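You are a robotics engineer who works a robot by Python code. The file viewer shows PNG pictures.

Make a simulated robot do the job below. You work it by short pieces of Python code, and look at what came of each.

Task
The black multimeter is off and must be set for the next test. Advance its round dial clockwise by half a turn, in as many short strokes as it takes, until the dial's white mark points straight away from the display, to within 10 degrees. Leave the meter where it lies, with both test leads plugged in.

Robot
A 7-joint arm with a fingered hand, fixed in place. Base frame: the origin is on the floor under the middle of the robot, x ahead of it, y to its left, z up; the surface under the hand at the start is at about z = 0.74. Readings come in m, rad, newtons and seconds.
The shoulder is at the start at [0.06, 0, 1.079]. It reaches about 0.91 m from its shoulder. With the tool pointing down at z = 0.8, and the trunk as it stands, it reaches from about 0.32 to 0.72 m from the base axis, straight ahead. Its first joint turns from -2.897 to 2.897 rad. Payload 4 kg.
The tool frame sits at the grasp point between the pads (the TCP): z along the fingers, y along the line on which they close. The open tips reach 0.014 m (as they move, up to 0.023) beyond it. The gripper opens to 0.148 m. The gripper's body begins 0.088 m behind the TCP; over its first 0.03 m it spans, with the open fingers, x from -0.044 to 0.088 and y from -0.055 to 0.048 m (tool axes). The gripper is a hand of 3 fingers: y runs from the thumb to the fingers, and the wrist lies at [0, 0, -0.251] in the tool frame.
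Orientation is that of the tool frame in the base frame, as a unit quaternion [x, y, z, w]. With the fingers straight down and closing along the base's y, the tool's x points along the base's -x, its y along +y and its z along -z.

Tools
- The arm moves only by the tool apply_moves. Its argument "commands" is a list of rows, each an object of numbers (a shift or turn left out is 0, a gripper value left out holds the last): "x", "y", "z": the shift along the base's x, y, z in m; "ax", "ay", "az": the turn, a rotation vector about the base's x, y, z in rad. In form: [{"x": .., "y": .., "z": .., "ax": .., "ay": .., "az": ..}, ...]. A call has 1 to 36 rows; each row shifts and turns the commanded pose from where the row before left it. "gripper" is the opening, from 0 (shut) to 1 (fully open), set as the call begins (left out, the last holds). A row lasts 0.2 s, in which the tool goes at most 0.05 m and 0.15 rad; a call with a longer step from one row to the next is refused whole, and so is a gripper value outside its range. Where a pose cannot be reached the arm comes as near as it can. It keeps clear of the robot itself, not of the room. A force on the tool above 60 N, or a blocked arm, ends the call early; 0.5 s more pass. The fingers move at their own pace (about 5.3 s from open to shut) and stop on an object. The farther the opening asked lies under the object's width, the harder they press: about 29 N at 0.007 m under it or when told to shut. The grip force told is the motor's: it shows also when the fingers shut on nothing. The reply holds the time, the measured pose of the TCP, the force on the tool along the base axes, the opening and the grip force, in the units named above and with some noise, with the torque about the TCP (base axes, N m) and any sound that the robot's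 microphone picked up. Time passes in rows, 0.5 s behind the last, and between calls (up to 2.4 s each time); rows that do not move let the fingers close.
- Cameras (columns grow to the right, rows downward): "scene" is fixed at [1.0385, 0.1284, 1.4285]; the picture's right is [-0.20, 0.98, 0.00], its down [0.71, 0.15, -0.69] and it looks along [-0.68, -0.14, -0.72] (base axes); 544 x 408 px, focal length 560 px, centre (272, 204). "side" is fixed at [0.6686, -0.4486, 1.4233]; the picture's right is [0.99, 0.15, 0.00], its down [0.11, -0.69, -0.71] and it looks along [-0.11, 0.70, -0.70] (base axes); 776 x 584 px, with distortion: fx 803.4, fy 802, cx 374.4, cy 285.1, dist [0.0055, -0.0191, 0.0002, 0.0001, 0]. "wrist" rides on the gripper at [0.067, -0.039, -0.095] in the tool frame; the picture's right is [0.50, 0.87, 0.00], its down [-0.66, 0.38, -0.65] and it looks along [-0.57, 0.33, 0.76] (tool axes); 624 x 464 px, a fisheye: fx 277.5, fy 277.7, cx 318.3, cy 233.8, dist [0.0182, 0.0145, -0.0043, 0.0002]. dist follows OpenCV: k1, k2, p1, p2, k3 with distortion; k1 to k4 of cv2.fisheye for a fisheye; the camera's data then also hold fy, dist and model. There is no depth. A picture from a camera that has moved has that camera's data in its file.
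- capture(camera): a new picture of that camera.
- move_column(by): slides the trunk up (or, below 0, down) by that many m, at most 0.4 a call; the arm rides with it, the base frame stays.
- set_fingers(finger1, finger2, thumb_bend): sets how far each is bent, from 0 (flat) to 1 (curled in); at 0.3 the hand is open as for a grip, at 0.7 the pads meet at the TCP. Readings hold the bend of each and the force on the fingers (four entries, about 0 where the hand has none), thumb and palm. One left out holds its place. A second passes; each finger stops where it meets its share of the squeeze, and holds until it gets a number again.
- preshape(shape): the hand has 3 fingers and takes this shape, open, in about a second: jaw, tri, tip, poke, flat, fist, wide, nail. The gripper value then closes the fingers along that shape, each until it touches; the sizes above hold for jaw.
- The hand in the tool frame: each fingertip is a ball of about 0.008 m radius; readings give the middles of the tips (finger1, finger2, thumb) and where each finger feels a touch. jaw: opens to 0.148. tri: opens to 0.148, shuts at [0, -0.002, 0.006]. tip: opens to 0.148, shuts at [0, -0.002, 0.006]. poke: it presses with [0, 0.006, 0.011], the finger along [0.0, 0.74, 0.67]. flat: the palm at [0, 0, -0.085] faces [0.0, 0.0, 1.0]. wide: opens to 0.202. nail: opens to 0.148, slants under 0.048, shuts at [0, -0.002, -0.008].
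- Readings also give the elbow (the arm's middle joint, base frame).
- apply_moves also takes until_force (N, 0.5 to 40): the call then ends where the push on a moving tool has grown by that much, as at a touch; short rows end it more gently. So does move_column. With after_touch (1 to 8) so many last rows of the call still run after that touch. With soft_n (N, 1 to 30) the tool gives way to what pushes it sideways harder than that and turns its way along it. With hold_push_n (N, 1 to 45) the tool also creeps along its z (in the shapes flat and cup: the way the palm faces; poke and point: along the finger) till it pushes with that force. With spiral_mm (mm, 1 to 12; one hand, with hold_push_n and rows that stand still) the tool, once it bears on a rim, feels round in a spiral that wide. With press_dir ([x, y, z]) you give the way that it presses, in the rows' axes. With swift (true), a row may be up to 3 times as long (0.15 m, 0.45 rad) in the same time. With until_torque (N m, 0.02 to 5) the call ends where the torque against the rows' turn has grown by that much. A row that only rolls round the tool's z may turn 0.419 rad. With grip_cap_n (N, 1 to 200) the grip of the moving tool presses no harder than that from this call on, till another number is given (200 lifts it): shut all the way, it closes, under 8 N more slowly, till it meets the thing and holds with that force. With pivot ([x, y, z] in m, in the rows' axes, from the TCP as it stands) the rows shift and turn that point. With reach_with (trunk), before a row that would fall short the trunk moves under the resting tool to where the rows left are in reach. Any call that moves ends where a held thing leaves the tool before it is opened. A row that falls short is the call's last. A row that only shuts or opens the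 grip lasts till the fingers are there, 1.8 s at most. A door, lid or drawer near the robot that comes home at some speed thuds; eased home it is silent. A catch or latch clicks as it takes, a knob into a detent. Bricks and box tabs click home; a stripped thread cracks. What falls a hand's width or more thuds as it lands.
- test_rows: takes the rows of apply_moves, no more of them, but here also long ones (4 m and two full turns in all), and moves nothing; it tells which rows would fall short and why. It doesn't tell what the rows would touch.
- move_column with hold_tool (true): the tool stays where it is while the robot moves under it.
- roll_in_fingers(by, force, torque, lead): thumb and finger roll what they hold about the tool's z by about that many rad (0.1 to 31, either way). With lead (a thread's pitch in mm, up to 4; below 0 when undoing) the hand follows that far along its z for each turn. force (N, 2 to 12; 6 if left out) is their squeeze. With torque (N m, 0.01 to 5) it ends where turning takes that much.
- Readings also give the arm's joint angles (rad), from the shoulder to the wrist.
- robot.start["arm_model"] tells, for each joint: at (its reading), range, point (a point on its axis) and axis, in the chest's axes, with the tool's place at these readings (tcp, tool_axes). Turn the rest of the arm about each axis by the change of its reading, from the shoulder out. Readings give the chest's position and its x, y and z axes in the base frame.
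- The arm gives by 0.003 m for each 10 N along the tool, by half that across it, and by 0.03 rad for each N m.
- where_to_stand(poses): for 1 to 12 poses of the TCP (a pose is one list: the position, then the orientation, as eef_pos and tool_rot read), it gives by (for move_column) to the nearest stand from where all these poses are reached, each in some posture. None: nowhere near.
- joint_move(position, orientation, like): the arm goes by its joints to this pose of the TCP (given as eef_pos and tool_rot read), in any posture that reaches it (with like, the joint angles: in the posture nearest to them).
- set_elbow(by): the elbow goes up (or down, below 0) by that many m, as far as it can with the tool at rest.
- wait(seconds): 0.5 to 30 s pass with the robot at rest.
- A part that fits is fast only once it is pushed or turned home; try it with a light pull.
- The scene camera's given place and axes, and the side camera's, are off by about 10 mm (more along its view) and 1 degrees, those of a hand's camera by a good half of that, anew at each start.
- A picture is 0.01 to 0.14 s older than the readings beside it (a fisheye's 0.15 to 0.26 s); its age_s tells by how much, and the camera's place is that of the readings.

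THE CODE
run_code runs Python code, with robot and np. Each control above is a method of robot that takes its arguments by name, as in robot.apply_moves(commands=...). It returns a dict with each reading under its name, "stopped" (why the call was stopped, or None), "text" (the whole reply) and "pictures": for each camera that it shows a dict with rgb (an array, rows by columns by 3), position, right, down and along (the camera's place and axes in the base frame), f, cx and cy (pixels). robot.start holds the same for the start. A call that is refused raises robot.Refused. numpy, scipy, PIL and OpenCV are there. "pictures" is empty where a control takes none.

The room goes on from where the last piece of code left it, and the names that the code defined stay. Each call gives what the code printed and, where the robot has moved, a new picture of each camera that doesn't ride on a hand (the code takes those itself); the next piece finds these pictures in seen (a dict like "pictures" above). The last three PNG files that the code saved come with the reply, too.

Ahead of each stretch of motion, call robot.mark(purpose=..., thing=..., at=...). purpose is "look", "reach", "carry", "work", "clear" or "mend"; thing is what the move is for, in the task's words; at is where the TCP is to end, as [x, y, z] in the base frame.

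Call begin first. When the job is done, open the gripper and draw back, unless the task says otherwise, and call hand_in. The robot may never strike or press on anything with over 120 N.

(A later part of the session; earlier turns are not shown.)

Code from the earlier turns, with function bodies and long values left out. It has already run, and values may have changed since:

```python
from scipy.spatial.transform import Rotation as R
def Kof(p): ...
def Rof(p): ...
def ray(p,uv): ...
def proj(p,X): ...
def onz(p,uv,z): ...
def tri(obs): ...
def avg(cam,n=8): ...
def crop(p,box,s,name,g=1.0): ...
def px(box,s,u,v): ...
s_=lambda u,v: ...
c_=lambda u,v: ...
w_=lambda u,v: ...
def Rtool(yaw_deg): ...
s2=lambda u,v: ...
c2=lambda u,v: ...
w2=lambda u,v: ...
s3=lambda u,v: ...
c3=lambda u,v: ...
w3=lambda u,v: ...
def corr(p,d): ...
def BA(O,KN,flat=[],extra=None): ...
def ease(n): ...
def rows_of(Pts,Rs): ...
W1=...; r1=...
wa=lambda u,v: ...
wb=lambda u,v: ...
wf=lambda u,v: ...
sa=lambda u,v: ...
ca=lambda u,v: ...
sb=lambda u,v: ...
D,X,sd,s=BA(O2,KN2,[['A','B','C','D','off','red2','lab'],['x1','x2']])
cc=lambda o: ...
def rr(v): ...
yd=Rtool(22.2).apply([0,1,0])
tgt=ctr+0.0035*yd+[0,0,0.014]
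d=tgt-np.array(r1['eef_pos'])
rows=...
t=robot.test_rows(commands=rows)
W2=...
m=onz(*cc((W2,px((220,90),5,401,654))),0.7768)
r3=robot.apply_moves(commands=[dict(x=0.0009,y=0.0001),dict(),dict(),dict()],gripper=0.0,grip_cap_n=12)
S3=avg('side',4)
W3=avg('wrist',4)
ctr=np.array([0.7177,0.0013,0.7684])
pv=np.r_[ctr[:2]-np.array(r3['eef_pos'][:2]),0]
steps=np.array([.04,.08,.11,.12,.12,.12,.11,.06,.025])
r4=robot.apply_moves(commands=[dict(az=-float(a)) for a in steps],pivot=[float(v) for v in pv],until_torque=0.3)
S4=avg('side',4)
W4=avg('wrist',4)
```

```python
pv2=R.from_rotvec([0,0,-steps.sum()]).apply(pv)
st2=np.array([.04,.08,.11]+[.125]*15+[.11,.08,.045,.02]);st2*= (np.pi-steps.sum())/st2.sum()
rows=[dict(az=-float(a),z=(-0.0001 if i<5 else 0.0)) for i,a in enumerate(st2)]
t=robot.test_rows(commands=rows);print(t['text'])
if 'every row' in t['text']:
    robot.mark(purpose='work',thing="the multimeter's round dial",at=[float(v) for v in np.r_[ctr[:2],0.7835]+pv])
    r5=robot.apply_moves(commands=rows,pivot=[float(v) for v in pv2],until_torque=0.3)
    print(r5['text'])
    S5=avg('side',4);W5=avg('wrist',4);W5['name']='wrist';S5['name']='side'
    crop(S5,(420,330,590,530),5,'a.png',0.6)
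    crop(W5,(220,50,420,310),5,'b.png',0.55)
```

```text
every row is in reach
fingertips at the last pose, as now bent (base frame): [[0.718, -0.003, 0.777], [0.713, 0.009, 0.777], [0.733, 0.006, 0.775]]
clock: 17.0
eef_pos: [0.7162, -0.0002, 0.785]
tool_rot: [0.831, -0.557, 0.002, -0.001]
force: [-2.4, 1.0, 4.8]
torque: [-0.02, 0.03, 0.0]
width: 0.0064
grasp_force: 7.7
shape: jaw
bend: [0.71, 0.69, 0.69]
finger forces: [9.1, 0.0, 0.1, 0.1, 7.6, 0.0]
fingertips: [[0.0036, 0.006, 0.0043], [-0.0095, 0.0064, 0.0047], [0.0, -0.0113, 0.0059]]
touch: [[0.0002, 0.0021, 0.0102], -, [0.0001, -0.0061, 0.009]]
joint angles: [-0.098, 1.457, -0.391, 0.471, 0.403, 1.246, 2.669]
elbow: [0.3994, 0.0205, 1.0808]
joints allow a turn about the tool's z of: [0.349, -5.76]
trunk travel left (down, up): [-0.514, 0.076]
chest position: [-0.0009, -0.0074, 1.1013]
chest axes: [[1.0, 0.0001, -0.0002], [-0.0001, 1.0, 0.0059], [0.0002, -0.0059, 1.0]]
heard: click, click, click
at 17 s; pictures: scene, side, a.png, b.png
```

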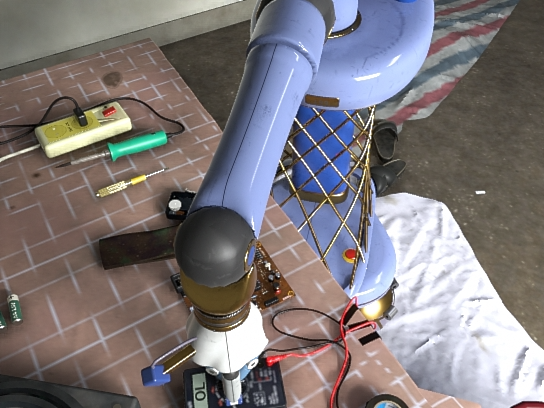

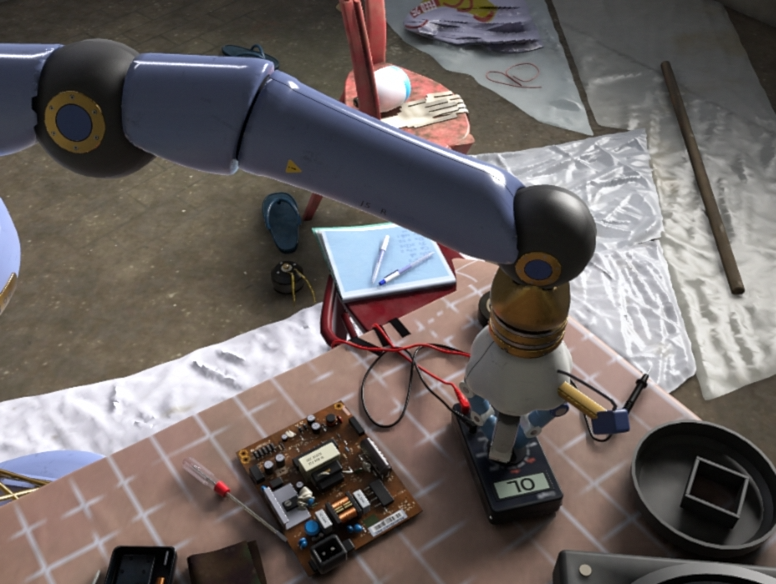

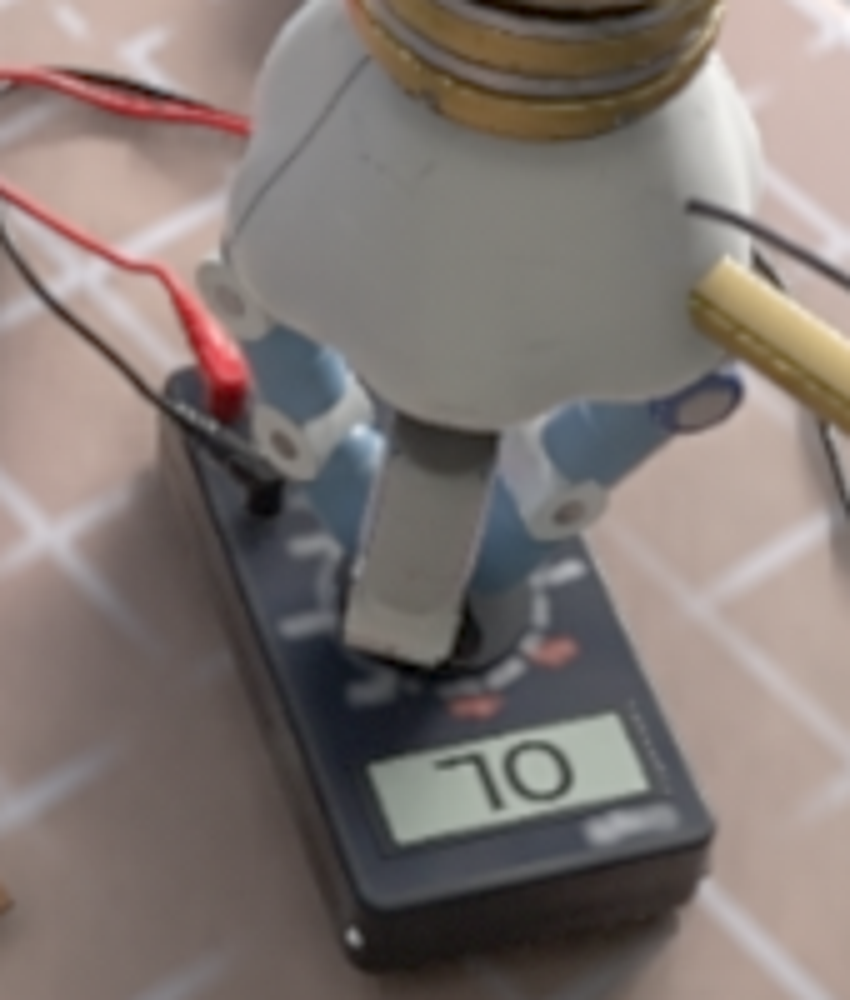

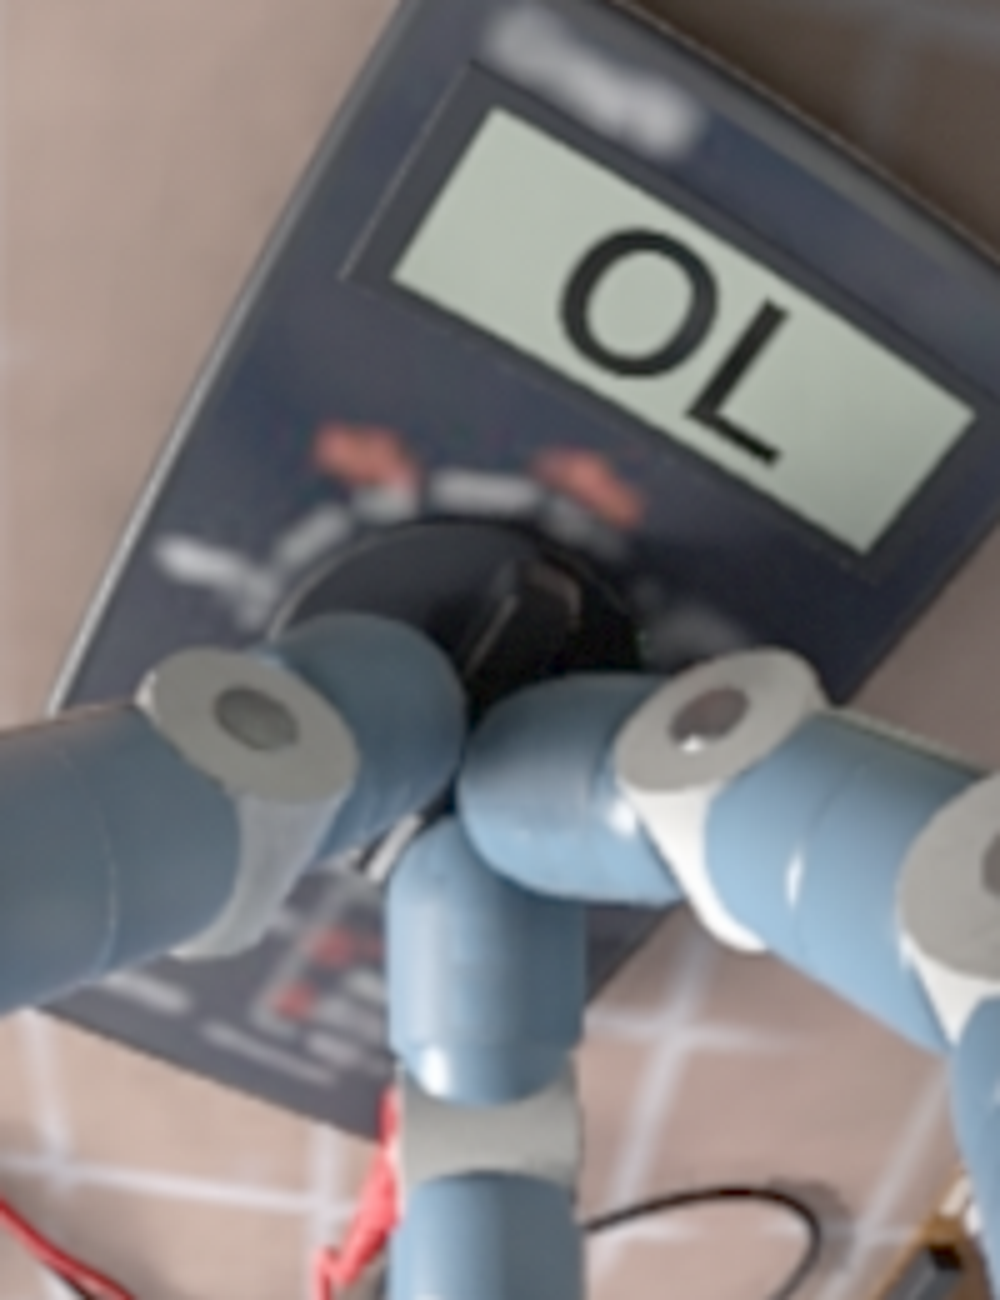

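```python
w5=lambda u,v,z:onz(*cc((W5,px((220,50),5,u,v))),z)
Bq,Cq,Aq,Dq=[w5(u,v,0.7663) for u,v in [(391,276),(494,106),(866,556),(977,415)]]
away=(Aq-Dq)+(Bq-Cq);bar=w5(378,873,0.7768)-w5(548,600,0.7765)
ang=lambda v:np.degrees(np.arctan2(v[1],v[0]))
print(ang(away),ang(Bq-Aq)+90,ang(bar))
if abs(ang(bar)-ang(away))<5:
    robot.mark(purpose='clear',thing="the multimeter's round dial",at=[0.62,0.0,0.95])
    r6=robot.apply_moves(commands=[dict(z=0.0003),dict(z=0.0005),dict(z=0.0012),dict(z=0.005),dict(z=0.012),dict(z=0.018)],gripper=0.15)
    print(r6['text'])
    W6=avg('wrist',3);W6['name']='wrist'
    crop(W6,(220,40,420,290),5,'b.png',0.55)
    if r6['stopped'] is None:
        p0=np.array(r6['eef_pos']);p3=np.array([0.62,0,0.95]);p1=p0+[0,0,0.08]
        u=ease(12)[:,None];Pts=(1-u)**2*p0+2*u*(1-u)*p1+u**2*p3
        r7=robot.apply_moves(commands=rows_of(Pts,[R.identity()]*13),gripper=1.0)
        print(r7['text'])
        S7=avg('side',6);C7=avg('scene',6);S7['name']='side';C7['name']='scene'
        crop(S7,(440,380,570,530),7,'a.png',0.55)
        crop(C7,(175,340,295,408),9,'c.png',0.55)
```

```text
111.61560118043695 111.40058277086035 113.63516338917054
clock: 20.5
eef_pos: [0.7174, 0.0005, 0.8176]
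tool_rot: [0.831, -0.556, 0.001, 0.0]
force: [0.2, 1.4, 0.3]
torque: [-0.01, -0.04, -0.02]
width: 0.0224
grasp_force: 0.0
shape: jaw
bend: [0.64, 0.64, 0.64]
finger forces: [0.0, 0.0, 0.0, 0.1, 0.1, 0.0]
fingertips: [[0.0163, 0.0107, 0.0058], [-0.0173, 0.0095, 0.0061], [0.0004, -0.0191, 0.006]]
joint angles: [-0.11, 1.382, -0.394, 0.522, 0.396, 1.272, 2.662]
elbow: [0.3972, 0.0226, 1.1079]
joints allow a turn about the tool's z of: [0.349, -5.76]
trunk travel left (down, up): [-0.513, 0.077]
chest position: [-0.0004, -0.0074, 1.1013]
chest axes: [[1.0, 0.0, -0.0007], [0.0, 1.0, 0.0059], [0.0007, -0.0059, 1.0]]
clock: 23.2
eef_pos: [0.62, -0.0001, 0.9517]
tool_rot: [0.831, -0.556, 0.003, 0.001]
force: [-0.2, 0.3, 0.2]
torque: [-0.03, 0.0, -0.02]
width: 0.1473
grasp_force: 0.1
shape: jaw
bend: [0.3, 0.3, 0.3]
finger forces: [0.0, 0.1, 0.0, 0.0, 0.0, 0.1]
fingertips: [[0.0713, 0.0403, 0.0058], [-0.0711, 0.0408, 0.0047], [0.0003, -0.0818, 0.0055]]
joint angles: [-0.278, 0.789, -0.443, 1.312, 0.339, 1.107, 2.552]
elbow: [0.3171, 0.0509, 1.2888]
joints allow a turn about the tool's z of: [0.698, -6.283]
trunk travel left (down, up): [-0.513, 0.077]
chest position: [-0.0005, -0.0075, 1.1013]
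chest axes: [[1.0, 0.0, -0.0006], [0.0, 1.0, 0.006], [0.0006, -0.006, 1.0]]
at 23 s; pictures: scene, side, b.png, a.png, c.png
```

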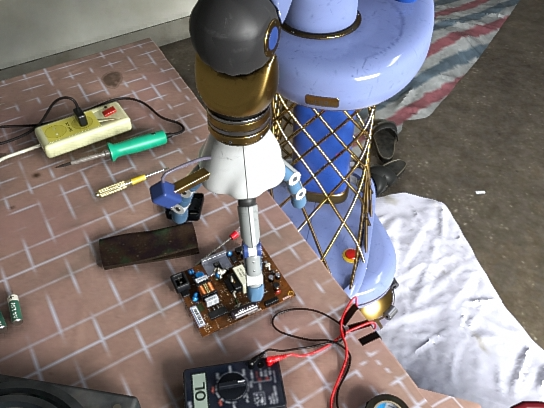

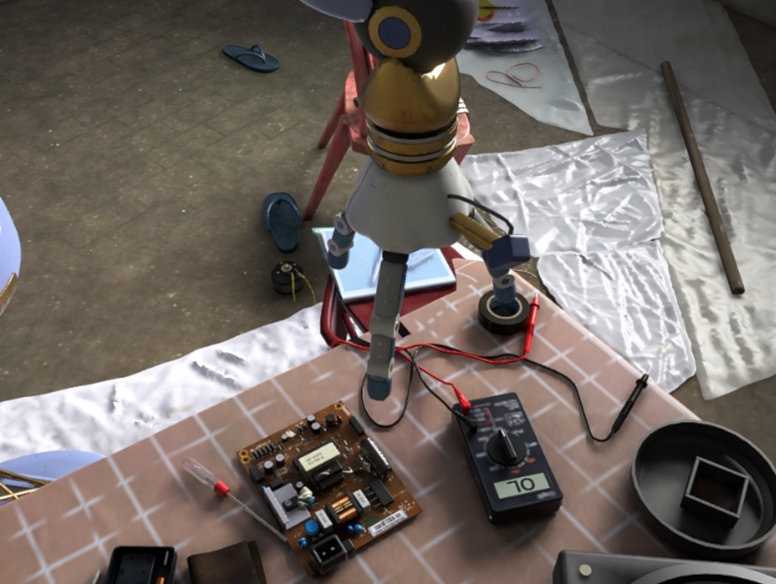

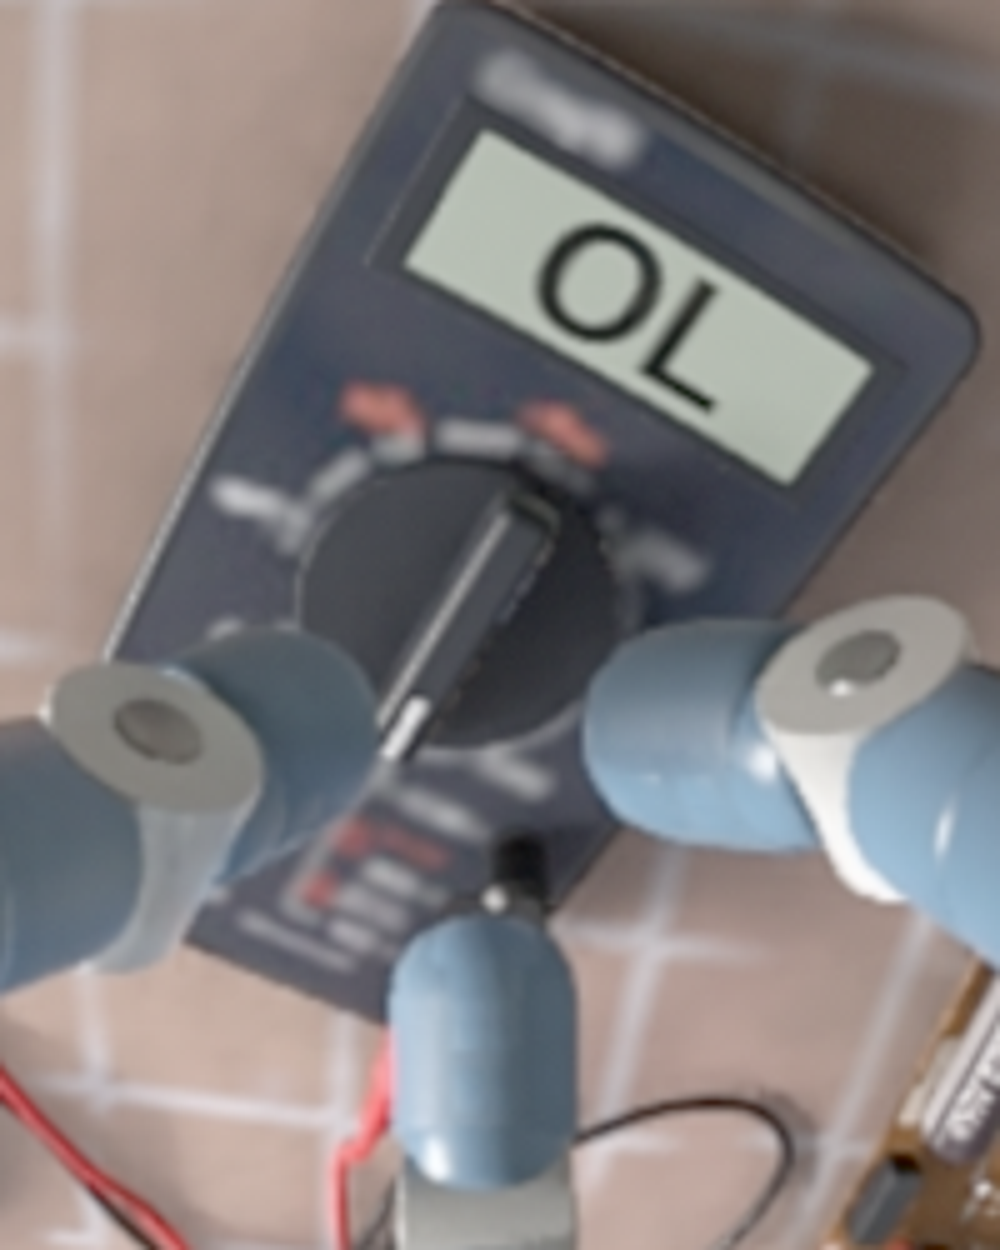

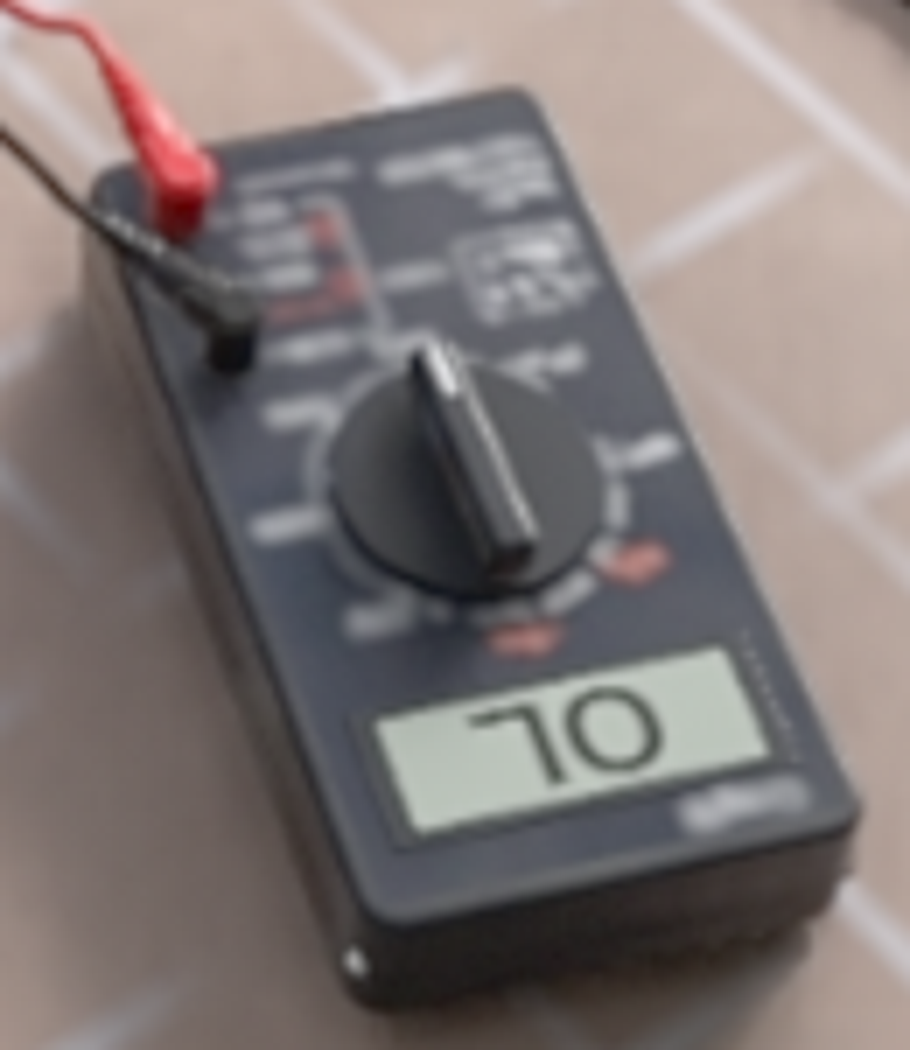

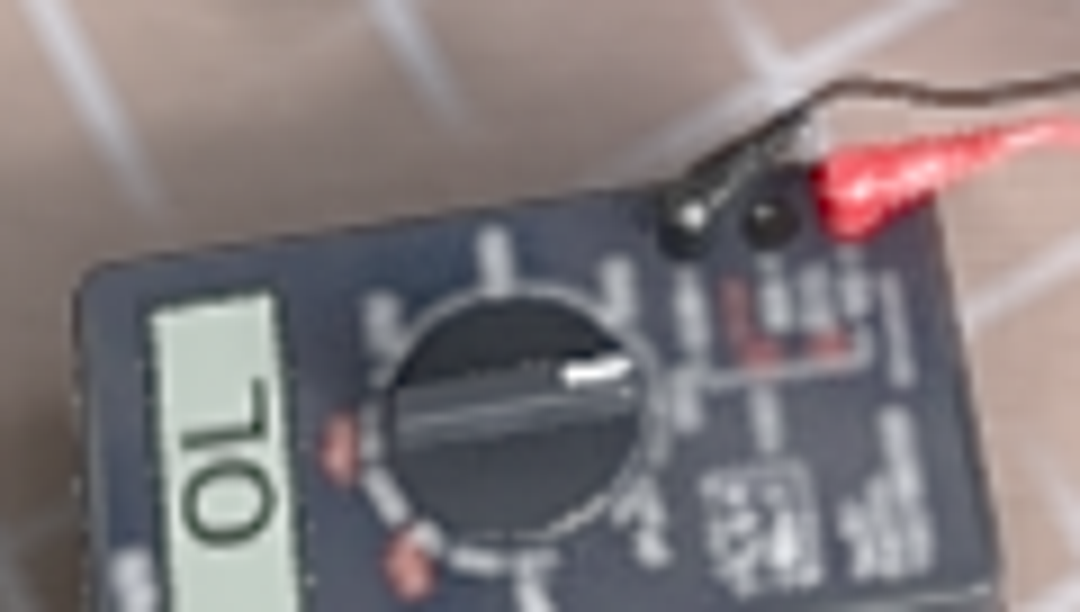

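```python
w6=lambda u,v,z:onz(*cc((W6,px((220,40),5,u,v))),z)
Bq,Cq,Aq,Dq=[w6(u,v,0.7663) for u,v in [(404,265),(483,128),(789,487),(875,368)]]
print('away',ang((Aq-Dq)+(Bq-Cq)),ang(Bq-Aq)+90,'mark',ang(w6(391,755,0.7768)-w6(530,520,0.7765)))
print('shift',onz(*cc(s_(374,721)),0.7663)-onz(*cc(s_(362,716)),0.7663))
```

```text
away 112.41950122278394 111.84960964366006 mark 113.46657274936626
shift [ 0.0016 -0.0005  0.    ]
at 23 s; pictures: none, as the robot has not moved
```

Request:
hand_in()

```text
Handed in.
```

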